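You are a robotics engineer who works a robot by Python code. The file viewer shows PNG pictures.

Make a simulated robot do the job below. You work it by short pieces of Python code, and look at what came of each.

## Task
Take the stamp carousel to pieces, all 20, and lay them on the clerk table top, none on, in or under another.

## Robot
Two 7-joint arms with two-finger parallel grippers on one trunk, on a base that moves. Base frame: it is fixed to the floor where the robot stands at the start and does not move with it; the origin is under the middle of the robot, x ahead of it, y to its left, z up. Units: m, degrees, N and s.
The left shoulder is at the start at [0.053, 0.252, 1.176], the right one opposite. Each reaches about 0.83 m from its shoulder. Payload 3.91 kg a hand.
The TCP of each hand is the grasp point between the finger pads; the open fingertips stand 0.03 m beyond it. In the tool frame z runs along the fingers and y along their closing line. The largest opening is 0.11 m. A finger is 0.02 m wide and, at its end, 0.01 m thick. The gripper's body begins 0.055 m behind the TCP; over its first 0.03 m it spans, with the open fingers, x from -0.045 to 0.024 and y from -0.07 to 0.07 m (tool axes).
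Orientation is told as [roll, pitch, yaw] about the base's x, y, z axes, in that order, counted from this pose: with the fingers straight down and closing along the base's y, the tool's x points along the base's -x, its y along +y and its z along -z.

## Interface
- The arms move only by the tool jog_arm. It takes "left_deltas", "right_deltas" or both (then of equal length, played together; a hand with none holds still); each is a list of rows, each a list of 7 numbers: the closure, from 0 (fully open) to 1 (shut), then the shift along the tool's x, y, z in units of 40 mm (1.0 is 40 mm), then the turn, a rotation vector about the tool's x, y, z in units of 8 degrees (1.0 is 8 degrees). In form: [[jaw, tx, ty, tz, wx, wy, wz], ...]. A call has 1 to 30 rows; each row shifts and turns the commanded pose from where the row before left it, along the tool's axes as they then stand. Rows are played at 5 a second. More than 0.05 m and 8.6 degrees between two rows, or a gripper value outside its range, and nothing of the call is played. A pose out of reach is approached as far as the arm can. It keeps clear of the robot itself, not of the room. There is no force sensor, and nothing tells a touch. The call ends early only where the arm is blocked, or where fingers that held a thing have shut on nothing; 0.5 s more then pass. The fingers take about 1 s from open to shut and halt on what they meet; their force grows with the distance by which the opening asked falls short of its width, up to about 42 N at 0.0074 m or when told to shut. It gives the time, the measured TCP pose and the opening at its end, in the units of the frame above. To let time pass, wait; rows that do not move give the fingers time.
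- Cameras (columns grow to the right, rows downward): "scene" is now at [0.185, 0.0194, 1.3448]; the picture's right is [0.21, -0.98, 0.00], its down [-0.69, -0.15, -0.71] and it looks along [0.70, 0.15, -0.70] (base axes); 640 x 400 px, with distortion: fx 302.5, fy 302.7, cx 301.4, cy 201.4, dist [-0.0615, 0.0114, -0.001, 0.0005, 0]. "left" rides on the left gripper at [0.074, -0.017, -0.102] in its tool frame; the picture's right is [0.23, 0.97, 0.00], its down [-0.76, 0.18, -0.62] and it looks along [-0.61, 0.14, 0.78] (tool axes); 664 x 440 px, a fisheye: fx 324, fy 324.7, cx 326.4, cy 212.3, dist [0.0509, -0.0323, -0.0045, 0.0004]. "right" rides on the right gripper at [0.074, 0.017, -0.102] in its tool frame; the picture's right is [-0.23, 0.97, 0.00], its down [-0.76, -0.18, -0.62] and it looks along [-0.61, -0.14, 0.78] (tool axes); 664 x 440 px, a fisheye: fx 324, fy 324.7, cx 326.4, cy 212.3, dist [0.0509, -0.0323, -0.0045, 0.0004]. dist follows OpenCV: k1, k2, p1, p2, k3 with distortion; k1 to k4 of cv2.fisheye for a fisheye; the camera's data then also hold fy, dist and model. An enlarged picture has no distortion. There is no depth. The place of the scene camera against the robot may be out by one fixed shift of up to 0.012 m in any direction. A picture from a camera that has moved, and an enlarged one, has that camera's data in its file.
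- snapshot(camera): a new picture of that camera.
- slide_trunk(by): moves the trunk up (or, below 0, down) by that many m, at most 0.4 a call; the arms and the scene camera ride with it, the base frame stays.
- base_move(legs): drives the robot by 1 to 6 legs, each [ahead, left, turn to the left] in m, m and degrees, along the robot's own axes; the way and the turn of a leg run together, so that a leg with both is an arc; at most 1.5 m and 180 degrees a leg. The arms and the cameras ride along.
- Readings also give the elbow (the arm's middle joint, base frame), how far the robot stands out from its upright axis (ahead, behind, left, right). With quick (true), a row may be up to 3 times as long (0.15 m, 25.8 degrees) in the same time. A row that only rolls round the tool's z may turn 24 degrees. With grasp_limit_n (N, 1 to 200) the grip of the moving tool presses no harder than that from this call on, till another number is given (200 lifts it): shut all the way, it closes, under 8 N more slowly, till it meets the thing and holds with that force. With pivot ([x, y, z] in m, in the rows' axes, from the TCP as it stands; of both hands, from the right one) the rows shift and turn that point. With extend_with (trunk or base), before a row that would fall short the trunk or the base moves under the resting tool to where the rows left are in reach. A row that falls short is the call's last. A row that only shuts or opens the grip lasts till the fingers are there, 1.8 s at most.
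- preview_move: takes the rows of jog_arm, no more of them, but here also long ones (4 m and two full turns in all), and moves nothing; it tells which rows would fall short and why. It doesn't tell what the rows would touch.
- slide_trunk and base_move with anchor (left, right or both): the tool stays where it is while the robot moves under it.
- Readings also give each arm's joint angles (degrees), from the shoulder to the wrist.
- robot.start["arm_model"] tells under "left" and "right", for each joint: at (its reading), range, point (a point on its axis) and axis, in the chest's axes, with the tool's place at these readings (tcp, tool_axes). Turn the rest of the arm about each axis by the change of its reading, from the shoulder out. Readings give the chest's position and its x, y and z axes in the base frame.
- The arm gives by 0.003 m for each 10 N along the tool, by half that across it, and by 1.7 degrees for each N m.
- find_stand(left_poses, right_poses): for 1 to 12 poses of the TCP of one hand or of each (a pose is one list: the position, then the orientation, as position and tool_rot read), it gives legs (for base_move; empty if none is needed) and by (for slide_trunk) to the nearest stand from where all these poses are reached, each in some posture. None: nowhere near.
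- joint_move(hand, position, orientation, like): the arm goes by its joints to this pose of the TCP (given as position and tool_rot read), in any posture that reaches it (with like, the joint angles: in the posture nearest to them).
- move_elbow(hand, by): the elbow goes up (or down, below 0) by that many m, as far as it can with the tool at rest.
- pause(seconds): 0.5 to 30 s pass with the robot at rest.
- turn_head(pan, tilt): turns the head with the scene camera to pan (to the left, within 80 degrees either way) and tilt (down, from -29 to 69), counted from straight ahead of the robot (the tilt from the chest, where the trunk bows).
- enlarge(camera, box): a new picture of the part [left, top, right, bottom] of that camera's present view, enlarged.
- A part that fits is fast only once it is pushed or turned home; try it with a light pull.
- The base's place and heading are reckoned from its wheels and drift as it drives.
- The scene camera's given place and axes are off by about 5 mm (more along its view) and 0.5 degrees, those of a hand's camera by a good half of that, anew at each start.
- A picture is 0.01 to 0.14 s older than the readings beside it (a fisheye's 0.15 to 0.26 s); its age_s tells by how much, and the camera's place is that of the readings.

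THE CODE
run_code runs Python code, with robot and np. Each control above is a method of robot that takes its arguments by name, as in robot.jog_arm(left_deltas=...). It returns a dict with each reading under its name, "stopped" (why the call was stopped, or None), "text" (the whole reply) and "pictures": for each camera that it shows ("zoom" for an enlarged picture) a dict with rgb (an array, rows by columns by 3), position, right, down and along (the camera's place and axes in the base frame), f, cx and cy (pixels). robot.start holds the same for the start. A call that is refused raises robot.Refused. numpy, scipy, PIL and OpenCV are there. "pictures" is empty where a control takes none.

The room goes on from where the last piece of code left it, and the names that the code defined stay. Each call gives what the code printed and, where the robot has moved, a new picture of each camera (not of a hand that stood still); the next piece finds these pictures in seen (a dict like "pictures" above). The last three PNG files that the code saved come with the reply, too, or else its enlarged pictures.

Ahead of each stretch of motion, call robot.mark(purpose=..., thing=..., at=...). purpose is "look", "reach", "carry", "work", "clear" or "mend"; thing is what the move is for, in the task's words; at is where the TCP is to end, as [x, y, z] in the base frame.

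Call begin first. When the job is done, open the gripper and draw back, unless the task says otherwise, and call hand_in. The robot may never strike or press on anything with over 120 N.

Request:
begin()

```text
The code runs in /workdir/runs/start0.
time: 0.0
left_position: [0.3464, 0.1212, 1.2455]
left_tool_rot: [-0.1, -0.1, 0.1]
left_grip_width: 0.1101
left_joint angles: [141.6, 32.6, -74.8, 110.9, 125.5, -107.6, 87.5]
left_elbow: [0.3062, 0.4057, 1.3279]
right_position: [0.3791, -0.2077, 1.3238]
right_tool_rot: [0.0, 0.0, 0.0]
right_grip_width: 0.1098
right_joint angles: [4.7, 146.7, 52.5, 96.6, -34.6, 97.7, -133.3]
right_elbow: [0.1615, -0.415, 1.4495]
trunk travel left (down, up): [-0.436, 0.079]
robot x, y, heading: [0.003, -0.0007, 0.1]
stands out: [0.431, 0.28, 0.476, 0.495]
chest position: [0.0338, -0.001, 1.1835]
chest axes: [[0.9227, 0.0, -0.3856], [0.0, 1.0, 0.0], [0.3856, 0.0, 0.9227]]
head pan, tilt: [12.1, 44.7]
at 0 s; pictures: scene, right, left
```

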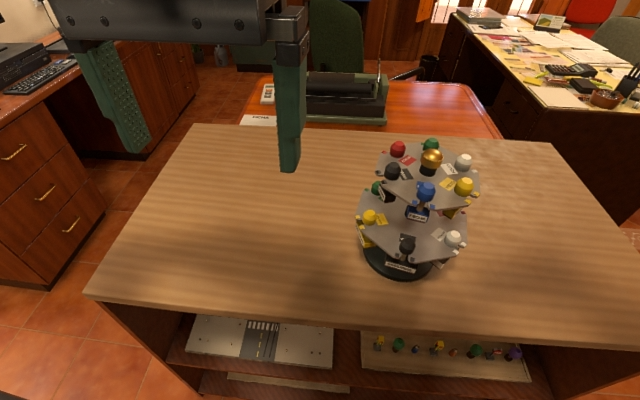

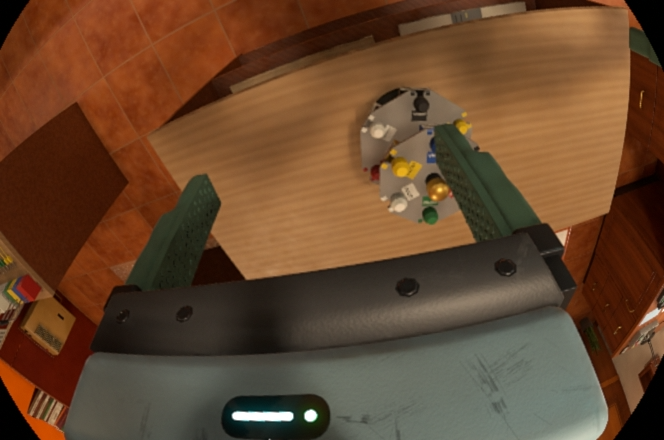

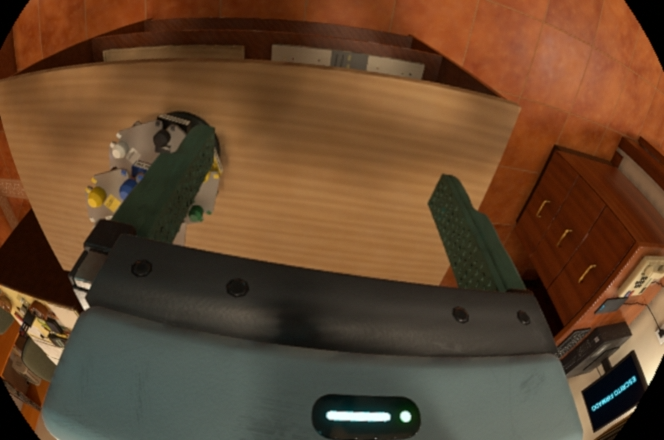

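```python
print(robot.start.keys())
print(robot.start['text'])
r=robot.enlarge(camera='scene', box=[335,120,505,290])
print(r['text'])
z=r['pictures']['zoom']; print({k:(v if k!='rgb' else v.shape) for k,v in z.items()})
r=robot.enlarge(camera='right', box=[340,75,500,235])
r=robot.enlarge(camera='left', box=[70,95,240,250])
print(robot.start['arm_model'])
print({k:(v if k!='rgb' else v.shape) for k,v in robot.start['pictures']['right'].items()})
```

```text
dict_keys(['stopped', 'text', 'time', 'left_position', 'left_tool_rot', 'left_grip_width', 'left_joint angles', 'left_elbow', 'right_position', 'right_tool_rot', 'right_grip_width', 'right_joint angles', 'right_elbow', 'trunk travel left (down, up)', 'robot x, y, heading', 'stands out', 'chest position', 'chest axes', 'head pan, tilt', 'pictures', 'arm_model'])
time: 0.0
left_position: [0.3464, 0.1212, 1.2455]
left_tool_rot: [-0.1, -0.1, 0.1]
left_grip_width: 0.1101
left_joint angles: [141.6, 32.6, -74.8, 110.9, 125.5, -107.6, 87.5]
left_elbow: [0.3062, 0.4057, 1.3279]
right_position: [0.3791, -0.2077, 1.3238]
right_tool_rot: [0.0, 0.0, 0.0]
right_grip_width: 0.1098
right_joint angles: [4.7, 146.7, 52.5, 96.6, -34.6, 97.7, -133.3]
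right_elbow: [0.1615, -0.415, 1.4495]
trunk travel left (down, up): [-0.436, 0.079]
robot x, y, heading: [0.003, -0.0007, 0.1]
stands out: [0.431, 0.28, 0.476, 0.495]
chest position: [0.0338, -0.001, 1.1835]
chest axes: [[0.9227, 0.0, -0.3856], [0.0, 1.0, 0.0], [0.3856, 0.0, 0.9227]]
head pan, tilt: [12.1, 44.7]
2.26 times; it has an f, cx and cy of its own
{'position': array([0.185 , 0.0194, 1.3448]), 'right': array([ 0.2096, -0.9778,  0.    ]), 'down': array([-0.6876, -0.1474, -0.7109]), 'along': array([ 0.6951,  0.149 , -0.7033]), 'f': 685.0, 'cx': 43.9, 'cy': 189.3, 'age_s': 0.116, 'rgb': (397, 640, 3)}
{'left': {'at': [141.59, 32.58, -74.76, 110.94, 125.46, -107.6, 87.48], 'range': [[-66.0, 170.0], [-23.0, 147.0], [-147.0, 147.0], [2.0, 144.0], [-164.0, 164.0], [-115.0, 115.0], [-172.0, 172.0]], 'point': [[0.02, 0.182, 0.0], [0.02, 0.252, 0.0], [0.0723, 0.3058, 0.0659], [0.1977, 0.4068, 0.2368], [0.206, 0.3196, 0.2906], [0.1897, 0.1208, 0.3526], [0.2109, 0.1207, 0.3019]], 'axis': [[0.0, -1.0, 0.0], [-0.7835, 0.0, 0.6213], [-0.5236, -0.5385, -0.6603], [0.8439, -0.2215, -0.4886], [0.0781, 0.9518, -0.2967], [-0.9219, -0.0444, -0.385], [-0.3854, 0.0017, 0.9227]], 'slides': [False, False, False, False, False, False, False], 'tcp': [0.2629, 0.1205, 0.1773], 'tool_axes': [[-0.9227, -0.0004, -0.3854], [0.0003, 1.0, -0.0017], [0.3854, -0.0017, -0.9227]]}, 'right': {'at': [4.74, 146.68, 52.47, 96.56, -34.6, 97.73, -133.31], 'range': [[-66.0, 170.0], [-23.0, 147.0], [-147.0, 147.0], [2.0, 144.0], [-164.0, 164.0], [-115.0, 115.0], [-172.0, 172.0]], 'point': [[0.02, -0.182, 0.0], [0.02, -0.252, 0.0], [0.0131, -0.3069, 0.0831], [0.0142, -0.415, 0.2917], [0.0706, -0.3582, 0.3561], [0.1908, -0.2076, 0.4368], [0.212, -0.2076, 0.386]], 'axis': [[0.0, -1.0, 0.0], [-0.9966, 0.0, -0.0826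], [-0.069, -0.5494, 0.8327], [-0.818, 0.509, 0.268], [0.5752, 0.7211, 0.3862], [-0.6714, 0.6859, -0.2806], [0.3856, 0.0, -0.9227]], 'slides': [False, False, False, False, False, False, False], 'tcp': [0.2641, -0.2075, 0.2615], 'tool_axes': [[-0.9227, 0.0, -0.3856], [0.0, 1.0, 0.0], [0.3856, 0.0, -0.9227]]}}
{'position': array([ 0.3051, -0.1911,  1.4264]), 'right': array([ 2.258e-01,  9.741e-01, -3.000e-04]), 'down': array([ 0.762 , -0.1764,  0.6231]), 'along': array([ 0.6069, -0.1409, -0.7822]), 'f': 324.0, 'cx': 326.4, 'cy': 212.3, 'fy': 324.7, 'dist': array([ 0.0509, -0.0323, -0.0045,  0.0004]), 'model': 'fisheye', 'age_s': 0.212, 'rgb': (440, 664, 3)}
at 0 s; pictures: 002_zoom.png, 003_zoom.png, 004_zoom.png
```

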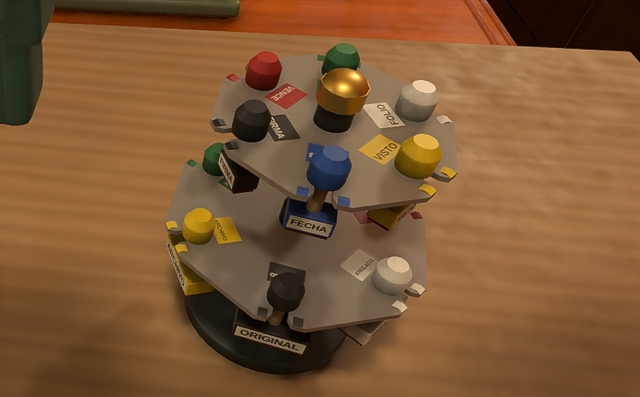

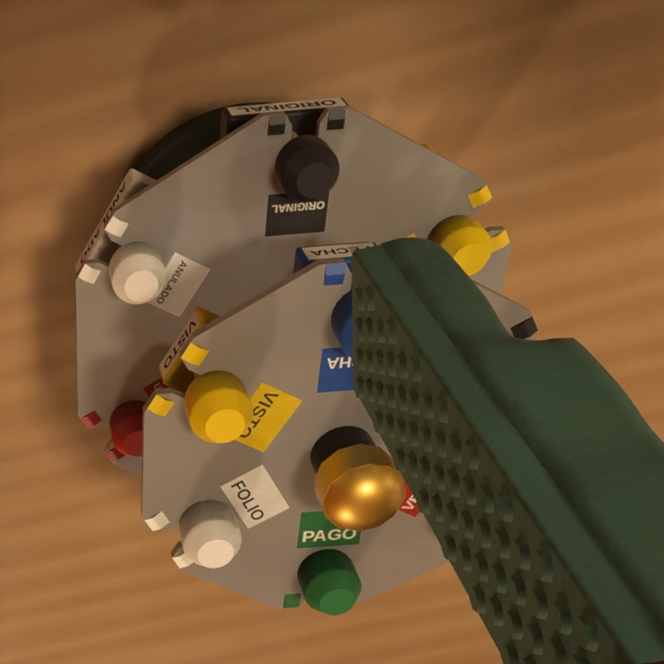

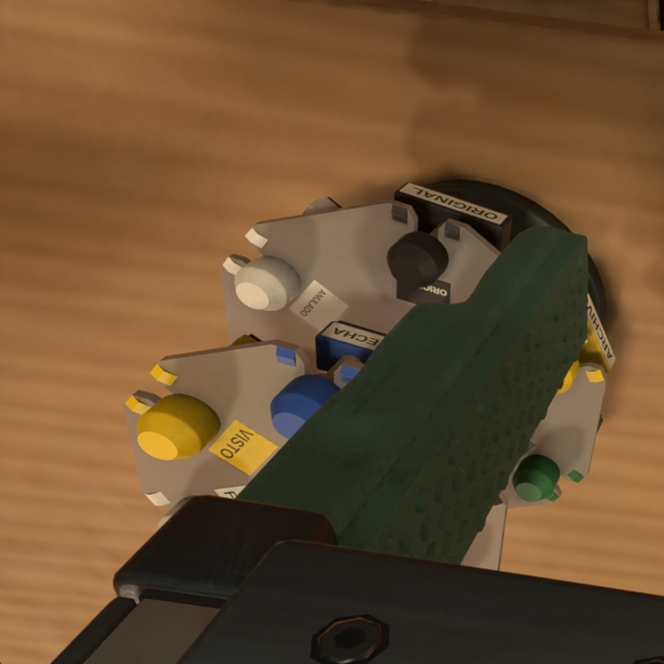

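```python
from PIL import Image
import cv2
Z={}
def zoom(cam,box,name=None):
    r=robot.enlarge(camera=cam,box=box); z=r['pictures']['zoom']
    if name: Z[name]=z
    return z
z=zoom('scene',[370,130,480,210],'s_top')
z=zoom('scene',[350,180,480,260],'s_mid')
z=zoom('scene',[350,215,460,285],'s_low')
print({k:(v if k!='rgb' else v.shape) for k,v in z.items()})
```

```text
{'position': array([0.185 , 0.0194, 1.3448]), 'right': array([ 0.2096, -0.9778,  0.    ]), 'down': array([-0.6876, -0.1474, -0.7109]), 'along': array([ 0.6951,  0.149 , -0.7033]), 'f': 1671.2, 'cx': -262.1, 'cy': -75.4, 'age_s': 0.116, 'rgb': (397, 640, 3)}
at 0 s; pictures: 005_zoom.png, 006_zoom.png, 007_zoom.png
```

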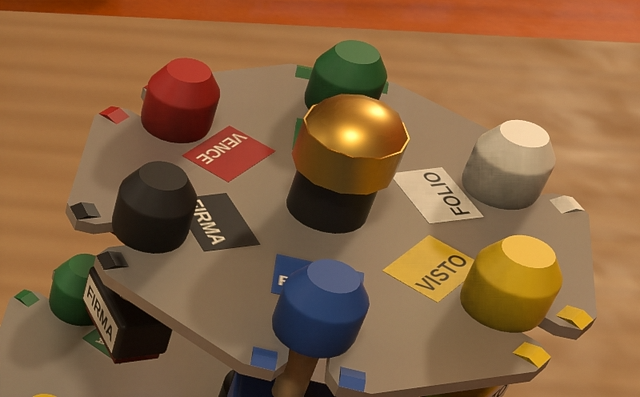

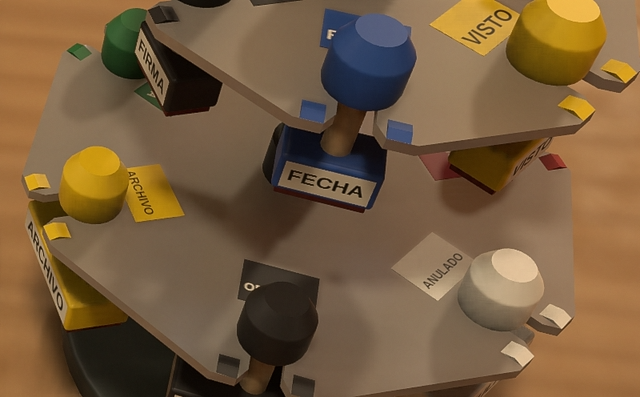

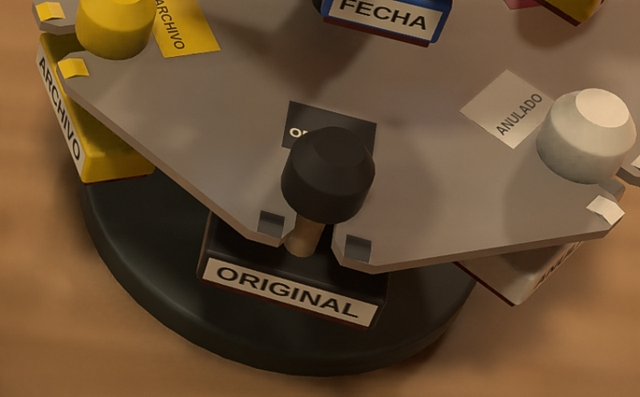

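```python
from scipy.spatial.transform import Rotation as Rot
from scipy.optimize import least_squares
def ray(p,u,v):
    f=p['f']; fy=p.get('fy',f)
    if 'dist' in p and p.get('dist') is not None:
        K=np.array([[f,0,p['cx']],[0,fy,p['cy']],[0,0,1.]])
        pt=np.array([[[u,v]]],float)
        if p.get('model')=='fisheye':
            x,y=cv2.fisheye.undistortPoints(pt,K,np.array(p['dist'],float))[0,0]
        else:
            x,y=cv2.undistortPoints(pt,K,np.array(p['dist'],float))[0,0]
    else:
        x=(u-p['cx'])/f; y=(v-p['cy'])/fy
    d=x*np.array(p['right'])+y*np.array(p['down'])+np.array(p['along'])
    return np.array(p['position'],float), d/np.linalg.norm(d)
def proj(p,X):
    X=np.atleast_2d(np.array(X,float))-np.array(p['position'])
    c=np.stack([X@np.array(p['right']),X@np.array(p['down']),X@np.array(p['along'])],1)
    f=p['f']; fy=p.get('fy',f)
    K=np.array([[f,0,p['cx']],[0,fy,p['cy']],[0,0,1.]])
    if 'dist' in p and p.get('dist') is not None:
        if p.get('model')=='fisheye':
            uv=cv2.fisheye.projectPoints(c[None],np.zeros(3),np.zeros(3),K,np.array(p['dist'],float))[0][0]
        else:
            uv=cv2.projectPoints(c,np.zeros(3),np.zeros(3),K,np.array(p['dist'],float))[0][:,0]
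    else:
        uv=np.stack([f*c[:,0]/c[:,2]+p['cx'],fy*c[:,1]/c[:,2]+p['cy']],1)
    return uv if len(uv)>1 else uv[0]
def onz(p,u,v,z):
    o,d=ray(p,u,v); return o+d*(z-o[2])/d[2]
def tri(obs):
    A=np.zeros((3,3)); b=np.zeros(3); R=[]
    for p,u,v in obs:
        o,d=ray(p,u,v); M=np.eye(3)-np.outer(d,d); A+=M; b+=M@o; R.append((o,M))
    X=np.linalg.solve(A,b)
    return X,[round(float(np.linalg.norm(M@(X-o))),4) for o,M in R]
np.set_printoptions(precision=4,suppress=True)
zs=zoom('scene',[335,120,505,290],'s0'); zr=zoom('right',[340,75,500,235],'r0'); zl=zoom('left',[70,95,240,250],'l0')
for z in (zs,zr,zl): print({k:(v if k!='rgb' else v.shape) for k,v in z.items()})
print('visto top',tri([(zs,425,142),(zr,227,424),(zl,161,441)]))
print('anulado top',tri([(zs,398,265),(zr,144,285),(zl,253,297)]))
print('orig top',tri([(zs,288,280),(zr,316,180),(zl,406,269)]))
print('folio top',tri([(zs,424,87),(zr,215,552)]))
print('pago top',tri([(zs,344,49),(zr,339,600)]))
print('archivo top',tri([(zs,198,214),(zr,472,258)]))
print('visto nub',tri([(zs,428,190),(zr,195,353),(zl,165,373)]), tri([(zs,449,173),(zr,160,405),(zl,136,403)]))
print('anul nub',tri([(zs,402,305),(zr,117,227),(zl,256,237)]), tri([(zs,416,289),(zr,90,273),(zl,233,265)]))
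print('orig nub',tri([(zs,265,313),(zr,336,119),(zl,452,231)]), tri([(zs,297,324),(zr,276,125),(zl,400,213)]))
```

```text
{'position': array([0.185 , 0.0194, 1.3448]), 'right': array([ 0.2096, -0.9778,  0.    ]), 'down': array([-0.6876, -0.1474, -0.7109]), 'along': array([ 0.6951,  0.149 , -0.7033]), 'f': 685.0, 'cx': 43.9, 'cy': 189.3, 'age_s': 0.116, 'rgb': (397, 640, 3)}
{'position': array([ 0.3051, -0.1911,  1.4264]), 'right': array([ 0.2258,  0.9741, -0.0003]), 'down': array([ 0.762 , -0.1764,  0.6231]), 'along': array([ 0.6069, -0.1409, -0.7822]), 'f': 1140.6, 'cx': -48.1, 'cy': 569.3, 'age_s': 0.212, 'rgb': (664, 664, 3)}
{'position': array([0.2713, 0.1039, 1.3478]), 'right': array([-0.2274,  0.9737, -0.0013]), 'down': array([0.7618, 0.1787, 0.6227]), 'along': array([ 0.6066,  0.1407, -0.7825]), 'f': 861.1, 'cx': 899.3, 'cy': 474.5, 'age_s': 0.185, 'rgb': (664, 664, 3)}
visto top (array([ 0.5412, -0.1414,  1.069 ]), [0.0037, 0.0021, 0.0023])
anulado top (array([ 0.5284, -0.1573,  0.9716]), [0.0029, 0.0026, 0.0016])
orig top (array([ 0.4987, -0.0838,  0.9706]), [0.0038, 0.0023, 0.0021])
folio top (array([ 0.5974, -0.1506,  1.0727]), [0.0029, 0.0029])
pago top (array([ 0.6343, -0.1034,  1.072 ]), [0.0029, 0.0029])
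archivo top (array([ 0.5469, -0.0213,  0.9733]), [0.0034, 0.0034])
visto nub (array([ 0.522 , -0.1476,  1.0481]), [0.0034, 0.0025, 0.0019]) (array([ 0.5404, -0.1629,  1.0488]), [0.0031, 0.0022, 0.0017])
anul nub (array([ 0.5089, -0.1638,  0.9512]), [0.004, 0.0025, 0.0028]) (array([ 0.5278, -0.178 ,  0.9494]), [0.0035, 0.0026, 0.0017])
orig nub (array([ 0.4841, -0.071 ,  0.9501]), [0.0033, 0.0021, 0.0023]) (array([ 0.4815, -0.0942,  0.948 ]), [0.0028, 0.002, 0.0014])
at 0 s; pictures: 008_zoom.png, 009_zoom.png, 010_zoom.png
```

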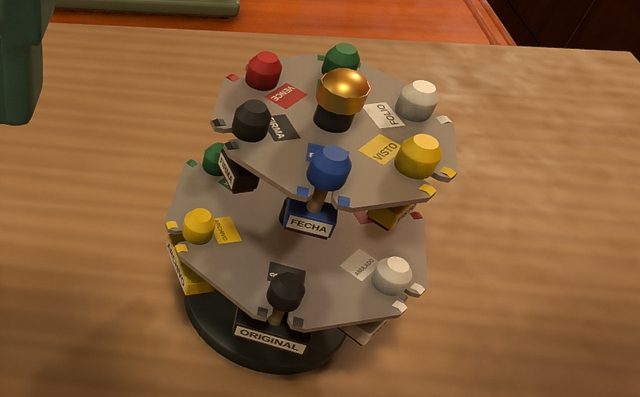

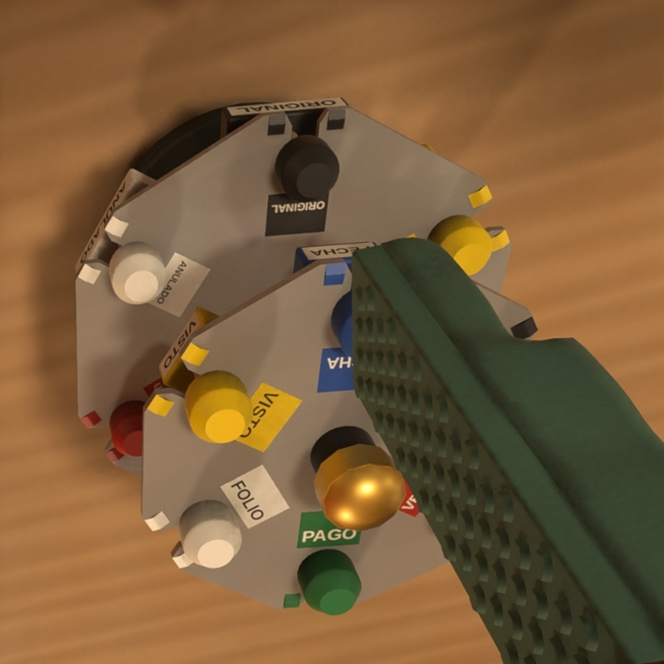

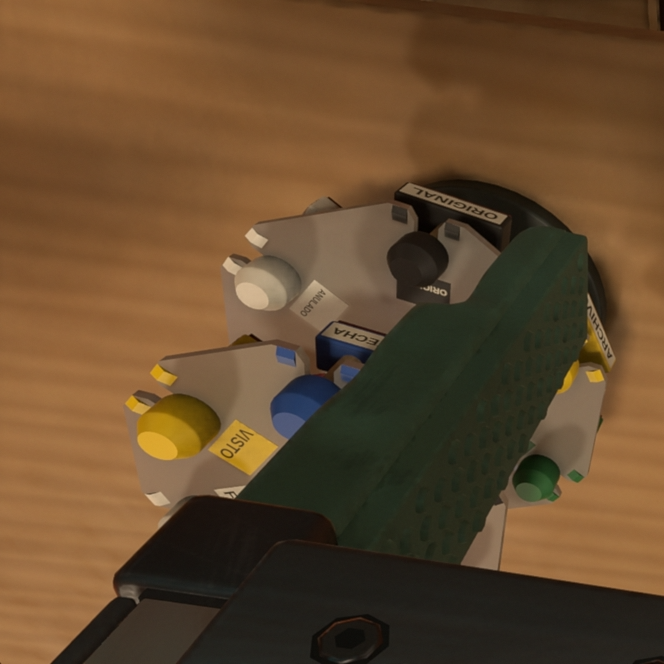

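```python
zs=zoom('scene',[60,270,130,315],'sc'); zr=zoom('right',[590,0,650,50],'rc'); zl=zoom('left',[490,80,550,135],'lc')
```

```text
at 0 s; pictures: 011_zoom.png, 012_zoom.png, 013_zoom.png
```

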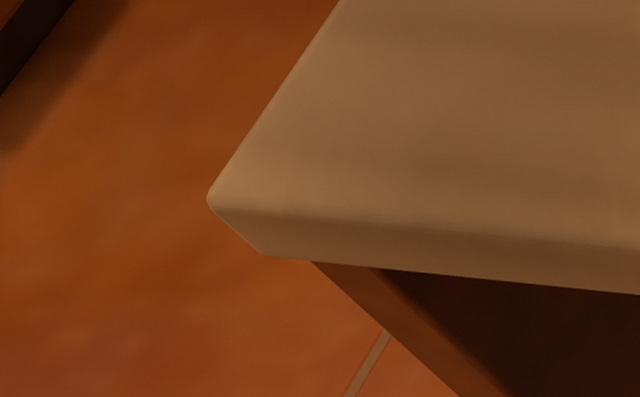

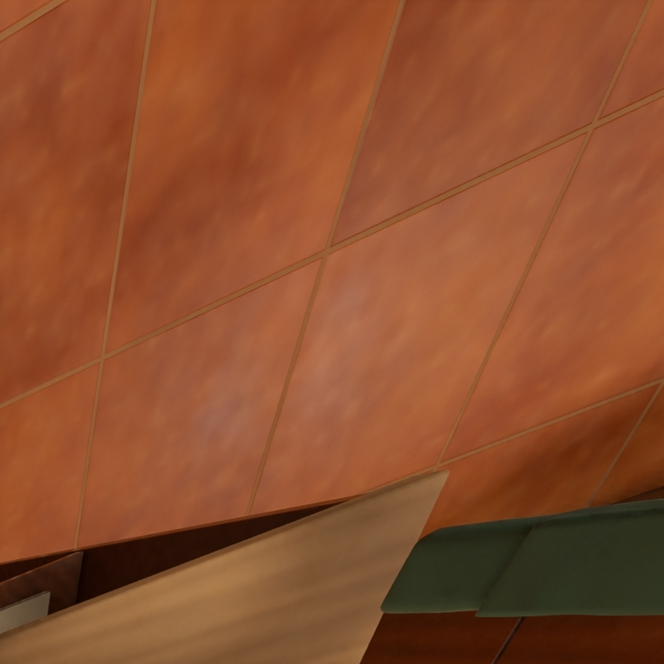

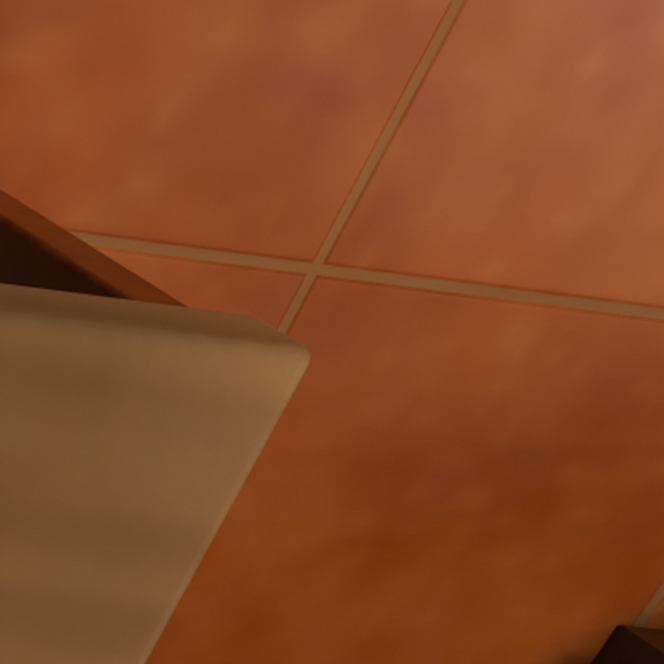

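```python
print(tri([(Z['sc'],205,201),(Z['rc'],449,472),(Z['lc'],311,353)]))
print(tri([(Z['rc'],449,472),(Z['lc'],311,353)]))
S0=robot.start['pictures']
for zt in (0.83,0.84,0.85):
    print(zt,[onz(S0['scene'],u,v,zt) for u,v in [(82,293),(194,123),(551,142),(639,346)]], onz(S0['right'],148,135,zt), onz(S0['left'],521,107,zt))
# base rim
zs=zoom('scene',[350,215,460,285],'s_low')
zr=zoom('right',[355,80,445,150],'r_low')
zl=zoom('left',[135,100,235,180],'l_low')
```

```text
(array([0.3541, 0.473 , 0.8465]), [0.0035, 0.0014, 0.0046])
(array([0.3544, 0.4883, 0.8308]), [0.0016, 0.0016])
0.83 [array([0.3629, 0.4855, 0.83  ]), array([0.9812, 0.5558, 0.83  ]), array([ 1.1205, -0.5896,  0.83  ]), array([ 0.4696, -0.5104,  0.83  ])] [ 0.4714 -0.6281  0.83  ] [0.3525 0.4874 0.83  ]
0.84 [array([0.3595, 0.4765, 0.84  ]), array([0.9657, 0.5454, 0.84  ]), array([ 1.1023, -0.5777,  0.84  ]), array([ 0.4641, -0.5002,  0.84  ])] [ 0.4686 -0.6208  0.84  ] [0.3509 0.48   0.84  ]
0.85 [array([0.356 , 0.4674, 0.85  ]), array([0.9502, 0.535 , 0.85  ]), array([ 1.0841, -0.5659,  0.85  ]), array([ 0.4586, -0.4899,  0.85  ])] [ 0.4658 -0.6135  0.85  ] [0.3493 0.4726 0.85  ]
at 0 s; pictures: 014_zoom.png, 015_zoom.png, 016_zoom.png
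```

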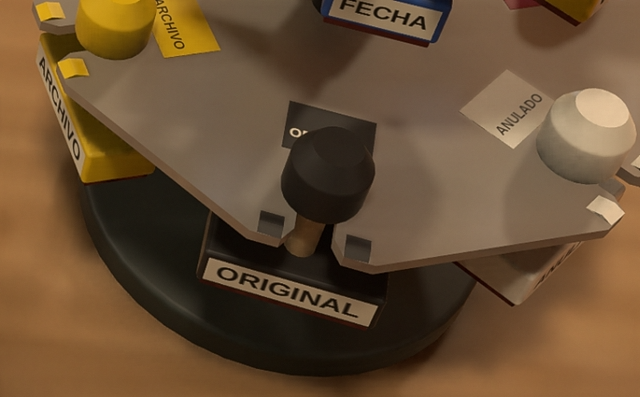

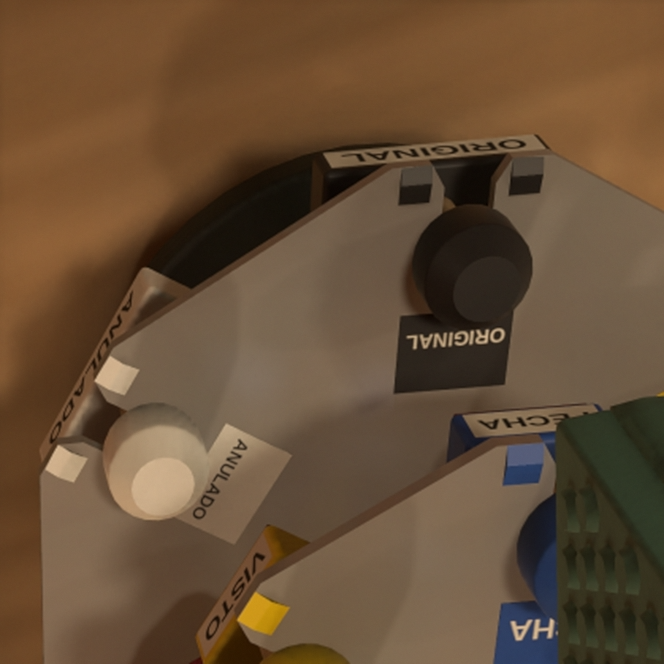

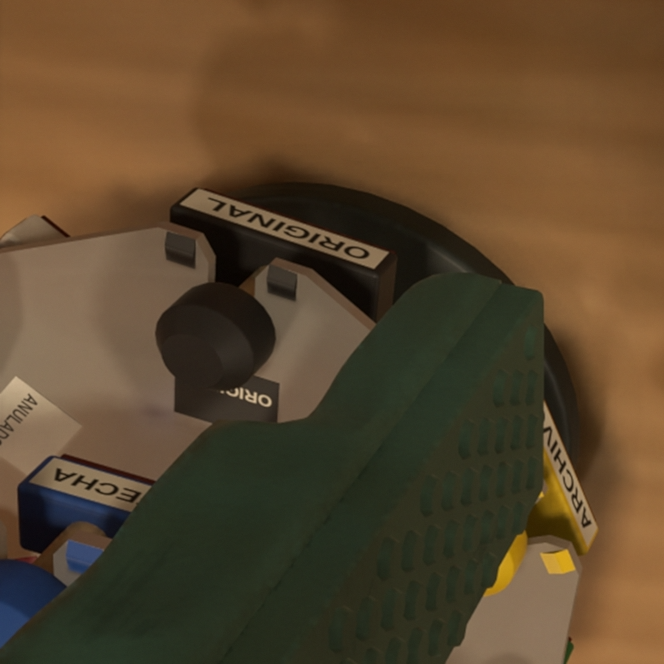

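```python
zr=zoom('right',[370,145,455,230],'r_up')
zl=zoom('left',[80,130,165,225],'l_up')
zs=zoom('scene',[410,140,452,182],'s_knob')
```

```text
at 0 s; pictures: 017_zoom.png, 018_zoom.png, 019_zoom.png
```

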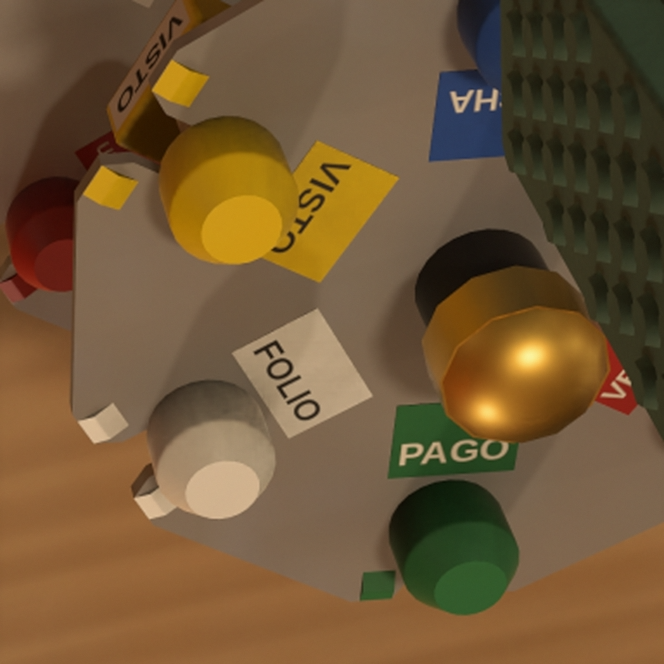

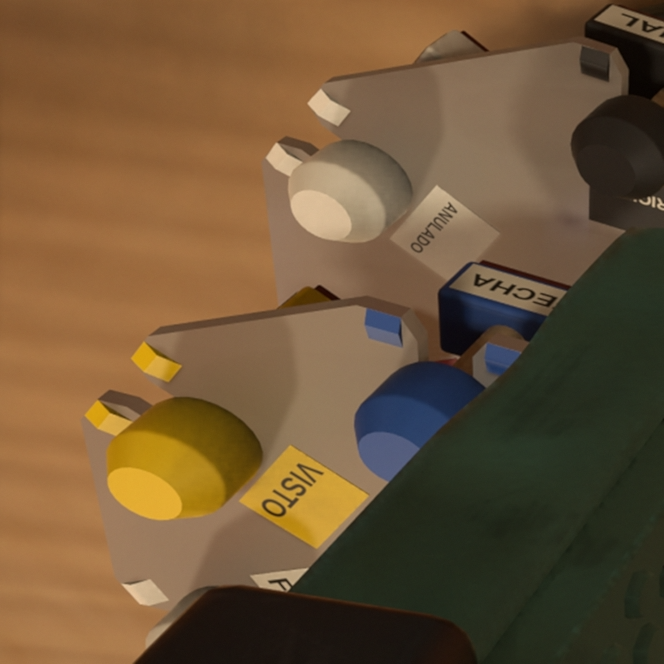

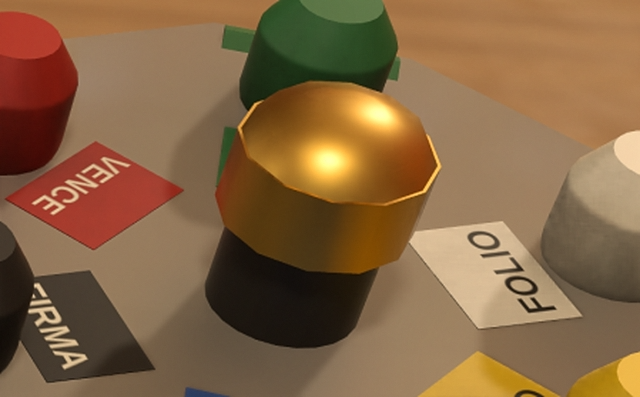

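```python
# obs: (pic, cam, tier, kind, k, side, u, v)
O=[]
def add(pic,cam,tier,kind,lst):
    for e in lst: O.append((pic,cam,tier,kind)+tuple(e))
add('s_top','s',0,'top',[(0,0,358,52),(1,0,189,70),(2,0,165,176),(3,0,335,276),(4,0,532,254),(5,0,527,134)])
add('s_top','s',0,'nub',[(1,1,113,115),(2,-1,84,210),(2,1,112,260),(3,-1,265,360),(3,1,352,379),(4,-1,532,354),(4,1,575,318),(5,-1,567,204)])
add('s_mid','s',1,'top',[(2,0,96,160),(4,0,517,264)])
add('s_low','s',1,'top',[(3,0,339,146),(4,0,603,109)])
add('s_mid','s',1,'nub',[(2,-1,36,182),(2,1,57,230),(3,-1,228,367),(4,-1,518,354),(4,1,556,317),(1,1,78,51),(5,-1,553,162)])
add('s_low','s',1,'nub',[(3,-1,271,223),(3,1,358,248),(4,-1,605,211),(2,1,73,68)])
add('r_low','r',1,'top',[(3,0,486,289),(4,0,162,486)])
add('r_low','r',1,'nub',[(3,1,416,184),(3,-1,527,176),(4,-1,117,375),(4,1,66,465)])
add('r_low','r',0,'nub',[(3,1,523,462),(4,-1,264,612)])
add('l_low','l',1,'top',[(3,0,191,360)])
add('l_low','l',1,'nub',[(3,1,181,248),(3,-1,282,281),(2,1,557,560)])
add('r_up','r',0,'top',[(4,0,242,229),(5,0,222,490),(0,0,470,588)])
add('r_up','r',0,'nub',[(4,-1,181,84),(4,1,111,187),(5,-1,103,424),(0,-1,378,586)])
add('l_up','l',0,'top',[(4,0,145,493)])
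add('l_up','l',1,'top',[(4,0,321,215)])
add('l_up','l',0,'nub',[(4,-1,156,362),(3,1,383,327),(5,-1,144,592)])
add('l_up','l',1,'nub',[(4,-1,328,107),(3,1,595,62)])
add('s_top','s',0,'lab',[(5,1,444,167),(5,-1,394,172),(4,1,429,235),(4,-1,384,270),(1,-1,274,152),(1,1,224,182),(2,1,259,244),(2,-1,223,194)])
add('r_up','r',0,'lab',[(4,-1,398,178),(4,1,320,282),(5,-1,318,309),(5,1,372,396),(3,1,429,161),(0,-1,397,405)])
add('l_up','l',0,'lab',[(4,-1,369,495),(4,1,316,548)])
def corr(p,dt,dr):
    q=dict(p); Rm=Rot.from_rotvec(dr).as_matrix()
    B=np.stack([p['right'],p['down'],p['along']],1)
    B2=B@Rm
    q['position']=np.array(p['position'])+B@dt
    q['right'],q['down'],q['along']=B2.T
    return q
def model_pt(P,tier,kind,k,side):
    cx,cy=P[0:2]; th,r,zt,rn,wn,zn=P[2+6*tier:8+6*tier]
    a=th+k*np.pi/3; er=np.array([np.cos(a),np.sin(a),0]); et=np.array([-np.sin(a),np.cos(a),0]); c=np.array([cx,cy,0])
    if kind=='top': return c+r*er+[0,0,zt]
    if kind=='nub': return c+rn*er+side*wn*et+[0,0,zn]
    if kind=='lab': return c+P[14]*er+side*P[15]*et+[0,0,P[16]]
ci={'s':0,'r':1,'l':2}
def res(x,show=False):
    P=x[:20]; C=x[20:].reshape(3,6); out=[]
    for pic,cam,tier,kind,k,side,u,v in O:
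        c=C[ci[cam]]; q=corr(Z[pic],c[:3],c[3:]); e=proj(q,model_pt(P,tier,kind,k,side))-[u,v]
        out+=list(e/(2.5 if kind=='top' else 1.5))
        if show: print(pic,tier,kind,k,side,e.round(1))
    for pic,cam,u,v in [('sc','s',205,201),('rc','r',449,472),('lc','l',311,353)]:
        c=C[ci[cam]]; q=corr(Z[pic],c[:3],c[3:]); e=proj(q,P[17:20])-[u,v]; out+=list(e/3)
        if show: print(pic,e)
    out+=list(C[0,:3]/0.008)+list(C[0,3:]/np.radians(.5))
    for i in (1,2): out+=list(C[i,:3]/0.003)+list(C[i,3:]/np.radians(.3))
    return np.array(out)
x0=np.r_[0.575,-0.095,-0.12,0.06,1.07,0.075,0.012,1.048,-0.12,0.078,0.971,0.09,0.012,0.95,0.03,0.012,1.047,0.354,0.473,0.846,np.zeros(18)]
sol=least_squares(res,x0,loss='soft_l1'); res(sol.x,True)
print(sol.x[:20]); print(np.degrees(sol.x[[2,8]])); CC=sol.x[20:].reshape(3,6); print(CC[:,:3],np.degrees(CC[:,3:]))
print(np.sqrt(np.diag(np.linalg.inv(sol.jac.T@sol.jac)))[:20])
```

```text
s_top 0 top 0 0 [-1.3  0. ]
s_top 0 top 1 0 [-0.9  0.1]
s_top 0 top 2 0 [-2.4 -0.4]
s_top 0 top 3 0 [-1.   0.3]
s_top 0 top 4 0 [-2.9 -2.3]
s_top 0 top 5 0 [-2.5 -0.3]
s_top 0 nub 1 1 [ 0.1 -0.4]
s_top 0 nub 2 -1 [0.7 1.2]
s_top 0 nub 2 1 [0.1 0.7]
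s_top 0 nub 3 -1 [-0.7 -1.7]
s_top 0 nub 3 1 [ 0.5 -0.1]
s_top 0 nub 4 -1 [0.5 0.6]
s_top 0 nub 4 1 [-0.1 -0.8]
s_top 0 nub 5 -1 [0.1 1. ]
s_mid 1 top 2 0 [2.1 0.2]
s_mid 1 top 4 0 [-1.5  1. ]
s_low 1 top 3 0 [0.  0.6]
s_low 1 top 4 0 [ 0.3 -1.4]
s_mid 1 nub 2 -1 [-0.1 -0.3]
s_mid 1 nub 2 1 [-1.   0.9]
s_mid 1 nub 3 -1 [-0.1 -1.1]
s_mid 1 nub 4 -1 [ 0.2 -0.4]
s_mid 1 nub 4 1 [ 0.2 -1.2]
s_mid 1 nub 1 1 [-0.4 -0.1]
s_mid 1 nub 5 -1 [ 0.1 -0.2]
s_low 1 nub 3 -1 [-0.2  1.3]
s_low 1 nub 3 1 [-0.2  0.7]
s_low 1 nub 4 -1 [ 1.5 -1. ]
s_low 1 nub 2 1 [-1.1  0.1]
r_low 1 top 3 0 [ 1.3 -0.4]
r_low 1 top 4 0 [0.4 0.6]
r_low 1 nub 3 1 [0.1 1. ]
r_low 1 nub 3 -1 [-0.1 -0.5]
r_low 1 nub 4 -1 [-0.3  0.5]
r_low 1 nub 4 1 [-0.1 -1.3]
r_low 0 nub 3 1 [0.2 1.4]
r_low 0 nub 4 -1 [-1.   0.9]
l_low 1 top 3 0 [ 1.3 -0.3]
l_low 1 nub 3 1 [0.2 0.6]
l_low 1 nub 3 -1 [0.9 0.8]
l_low 1 nub 2 1 [-30.3 -72.2]
r_up 0 top 4 0 [-0.7 -0.1]
r_up 0 top 5 0 [ 0.2 -0.3]
r_up 0 top 0 0 [0.5 0.2]
r_up 0 nub 4 -1 [-0.5 -0.8]
r_up 0 nub 4 1 [-0.2  0.6]
r_up 0 nub 5 -1 [ 0.2 -0.5]
r_up 0 nub 0 -1 [-0.2 -0. ]
l_up 0 top 4 0 [-1.1  0.2]
l_up 1 top 4 0 [-1.1 -0.3]
l_up 0 nub 4 -1 [-0.9 -0.7]
l_up 0 nub 3 1 [1.3 0.3]
l_up 0 nub 5 -1 [0.1 0.3]
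l_up 1 nub 4 -1 [ 0.  -0.4]
l_up 1 nub 3 1 [1.  0.8]
s_top 0 lab 5 1 [-54.5   6.6]
s_top 0 lab 5 -1 [35.4 51. ]
s_top 0 lab 4 1 [0.  0.3]
s_top 0 lab 4 -1 [-0.9  0.5]
s_top 0 lab 1 -1 [ 0.3 -1.4]
s_top 0 lab 1 1 [ 3.7 -0.6]
s_top 0 lab 2 1 [ 0.6 -0.1]
s_top 0 lab 2 -1 [ 2.5 -1.1]
r_up 0 lab 4 -1 [ 0.4 -0.5]
r_up 0 lab 4 1 [-0.1 -0.5]
r_up 0 lab 5 -1 [-0.8 -0.3]
r_up 0 lab 5 1 [ 0.1 -0.2]
r_up 0 lab 3 1 [ 0.8 -0.5]
r_up 0 lab 0 -1 [1.  1.6]
l_up 0 lab 4 -1 [-0.8 -0.1]
l_up 0 lab 4 1 [0.3 0.2]
sc [-0.2697 -0.6139]
rc [-1.2029 -0.599 ]
lc [ 0.0371 -0.3552]
[ 0.5772 -0.0956 -0.1394  0.0593  1.0691  0.0757  0.012   1.0479 -0.1397
  0.0799  0.9699  0.0962  0.012   0.9486  0.0282  0.0127  1.048   0.3537
  0.4795  0.8397]
[-7.9851 -8.0045]
[[ 0.0017  0.0014 -0.0023]
 [ 0.0005  0.0006 -0.0004]
 [-0.0001 -0.0006  0.0005]] [[-0.3262 -0.3099  0.1348]
 [-0.0289  0.1074 -0.0987]
 [-0.1126 -0.2013  0.1224]]
[0.0049 0.0026 0.0041 0.0009 0.0052 0.0011 0.0002 0.0054 0.0043 0.0012
 0.0065 0.0014 0.0002 0.0068 0.0004 0.0002 0.0054 0.0035 0.0106 0.0114]
at 0 s; pictures: none, as the robot has not moved
```

```python
O=[o for o in O if not (o[0]=='l_low' and o[3]=='nub' and o[4]==2) and not (o[0]=='s_top' and o[3]=='lab' and o[4]==5)]
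sol=least_squares(res,sol.x,loss='soft_l1'); P=sol.x[:20]; CC=sol.x[20:].reshape(3,6); print(P)
def cz(name,cam=None):
    p=Z[name] if isinstance(name,str) else name
    cam=cam or name[0]; c=CC[ci[cam]]; return corr(p,c[:3],c[3:])
C0=np.array([P[0],P[1],0])
def loc(X,k,th=None):
    a=(P[2] if th is None else th)+k*np.pi/3; d=np.array(X)-C0
    return np.array([d[0]*np.cos(a)+d[1]*np.sin(a),-d[0]*np.sin(a)+d[1]*np.cos(a),d[2]])
# ORIGINAL label corners
for nm,ob in [('top +t',[('s_low',379,305),('r_low',337,167),('l_low',179,204)]),('bot +t',[('s_low',370,326),('r_low',324,152),('l_low',197,188)]),('top -t',[('s_low',208,257),('l_low',375,269)]),('bot -t',[('s_low',203,279),('r_low',534,135),('l_low',391,252)])]:
    X,e=tri([(cz(n),u,v) for n,u,v in ob]); print(nm,loc(X,3),e)
# FECHA label
for nm,ob in [('top +t',[('s_mid',376,183),('l_up',450,286),('r_low',483,436)]),('bot +t',[('s_mid',367,208),('l_up',476,263),('r_low',463,415)])]:
    X,e=tri([(cz(n),u,v) for n,u,v in ob]); print(nm,loc(X,3),e)
# brass knob rim centre
X,e=tri([(cz('s_knob'),339,143),(cz('r_up'),522,375)]); print('brass',X,e)
def circ(c,r,n=72):
    a=np.linspace(0,2*np.pi,n+1); return np.array(c)+np.stack([r*np.cos(a),r*np.sin(a),0*a],1)
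def overlay(p,curves,fn,scale=1):
    im=np.ascontiguousarray(p['rgb'].copy())
    if scale!=1: im=cv2.resize(im,None,fx=scale,fy=scale,interpolation=cv2.INTER_CUBIC)
    cols=[(0,255,255),(255,0,255),(0,255,0),(255,255,255),(255,80,80)]
    for i,c in enumerate(curves):
        uv=(np.atleast_2d(proj(p,c))+0.5)*scale-0.5
        if len(uv)==1: cv2.drawMarker(im,tuple(int(round(a)) for a in uv[0]),cols[i%5],cv2.MARKER_CROSS,10,1)
        else: cv2.polylines(im,[(uv*16).round().astype(np.int32)],False,cols[i%5],1,cv2.LINE_AA,4)
    Image.fromarray(im).save(fn)
cv=[]
for k in range(6):
    t=model_pt(P,0,'top',k,0); cv+=[circ(t,0.0075),circ(t-[0,0,0.022],0.014)]
cv+=[circ(C0+[0,0,X[2]],0.017),circ(C0+[0,0,X[2]-0.016],0.017),circ(C0+[0,0,1.047],0.014)]
overlay(cz('s_top'),cv,'a.png',2)
cv=[]
for k in range(6):
    t=model_pt(P,1,'top',k,0); cv+=[circ(t,0.0075),circ(t-[0,0,0.022],0.014)]
cv+=[circ(C0+[0,0,0.84],0.08),circ(C0+[0,0,0.855],0.08)]
overlay(cz('s_low'),cv,'b.png',2)
```

```text
[ 0.5775 -0.0957 -0.1394  0.0594  1.0689  0.0757  0.012   1.0477 -0.1394
  0.0799  0.9696  0.0962  0.012   0.9482  0.0282  0.0127  1.0477  0.3544
  0.482   0.8371]
top +t [0.093  0.024  0.9213] [0.0004, 0.0002, 0.0002]
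bot +t [0.0927 0.0246 0.9094] [0.0002, 0.0001, 0.0002]
top -t [ 0.0918 -0.0248  0.9191] [0.0001, 0.0001]
bot -t [ 0.0919 -0.0246  0.9076] [0.0004, 0.0002, 0.0003]
top +t [0.0696 0.0125 1.0201] [0.0005, 0.0001, 0.0005]
bot +t [0.0685 0.0132 1.0073] [0.0005, 0.0003, 0.0002]
brass [ 0.5776 -0.096   1.0789] [0.0005, 0.0005]
at 0 s; pictures: a.png, b.png
```

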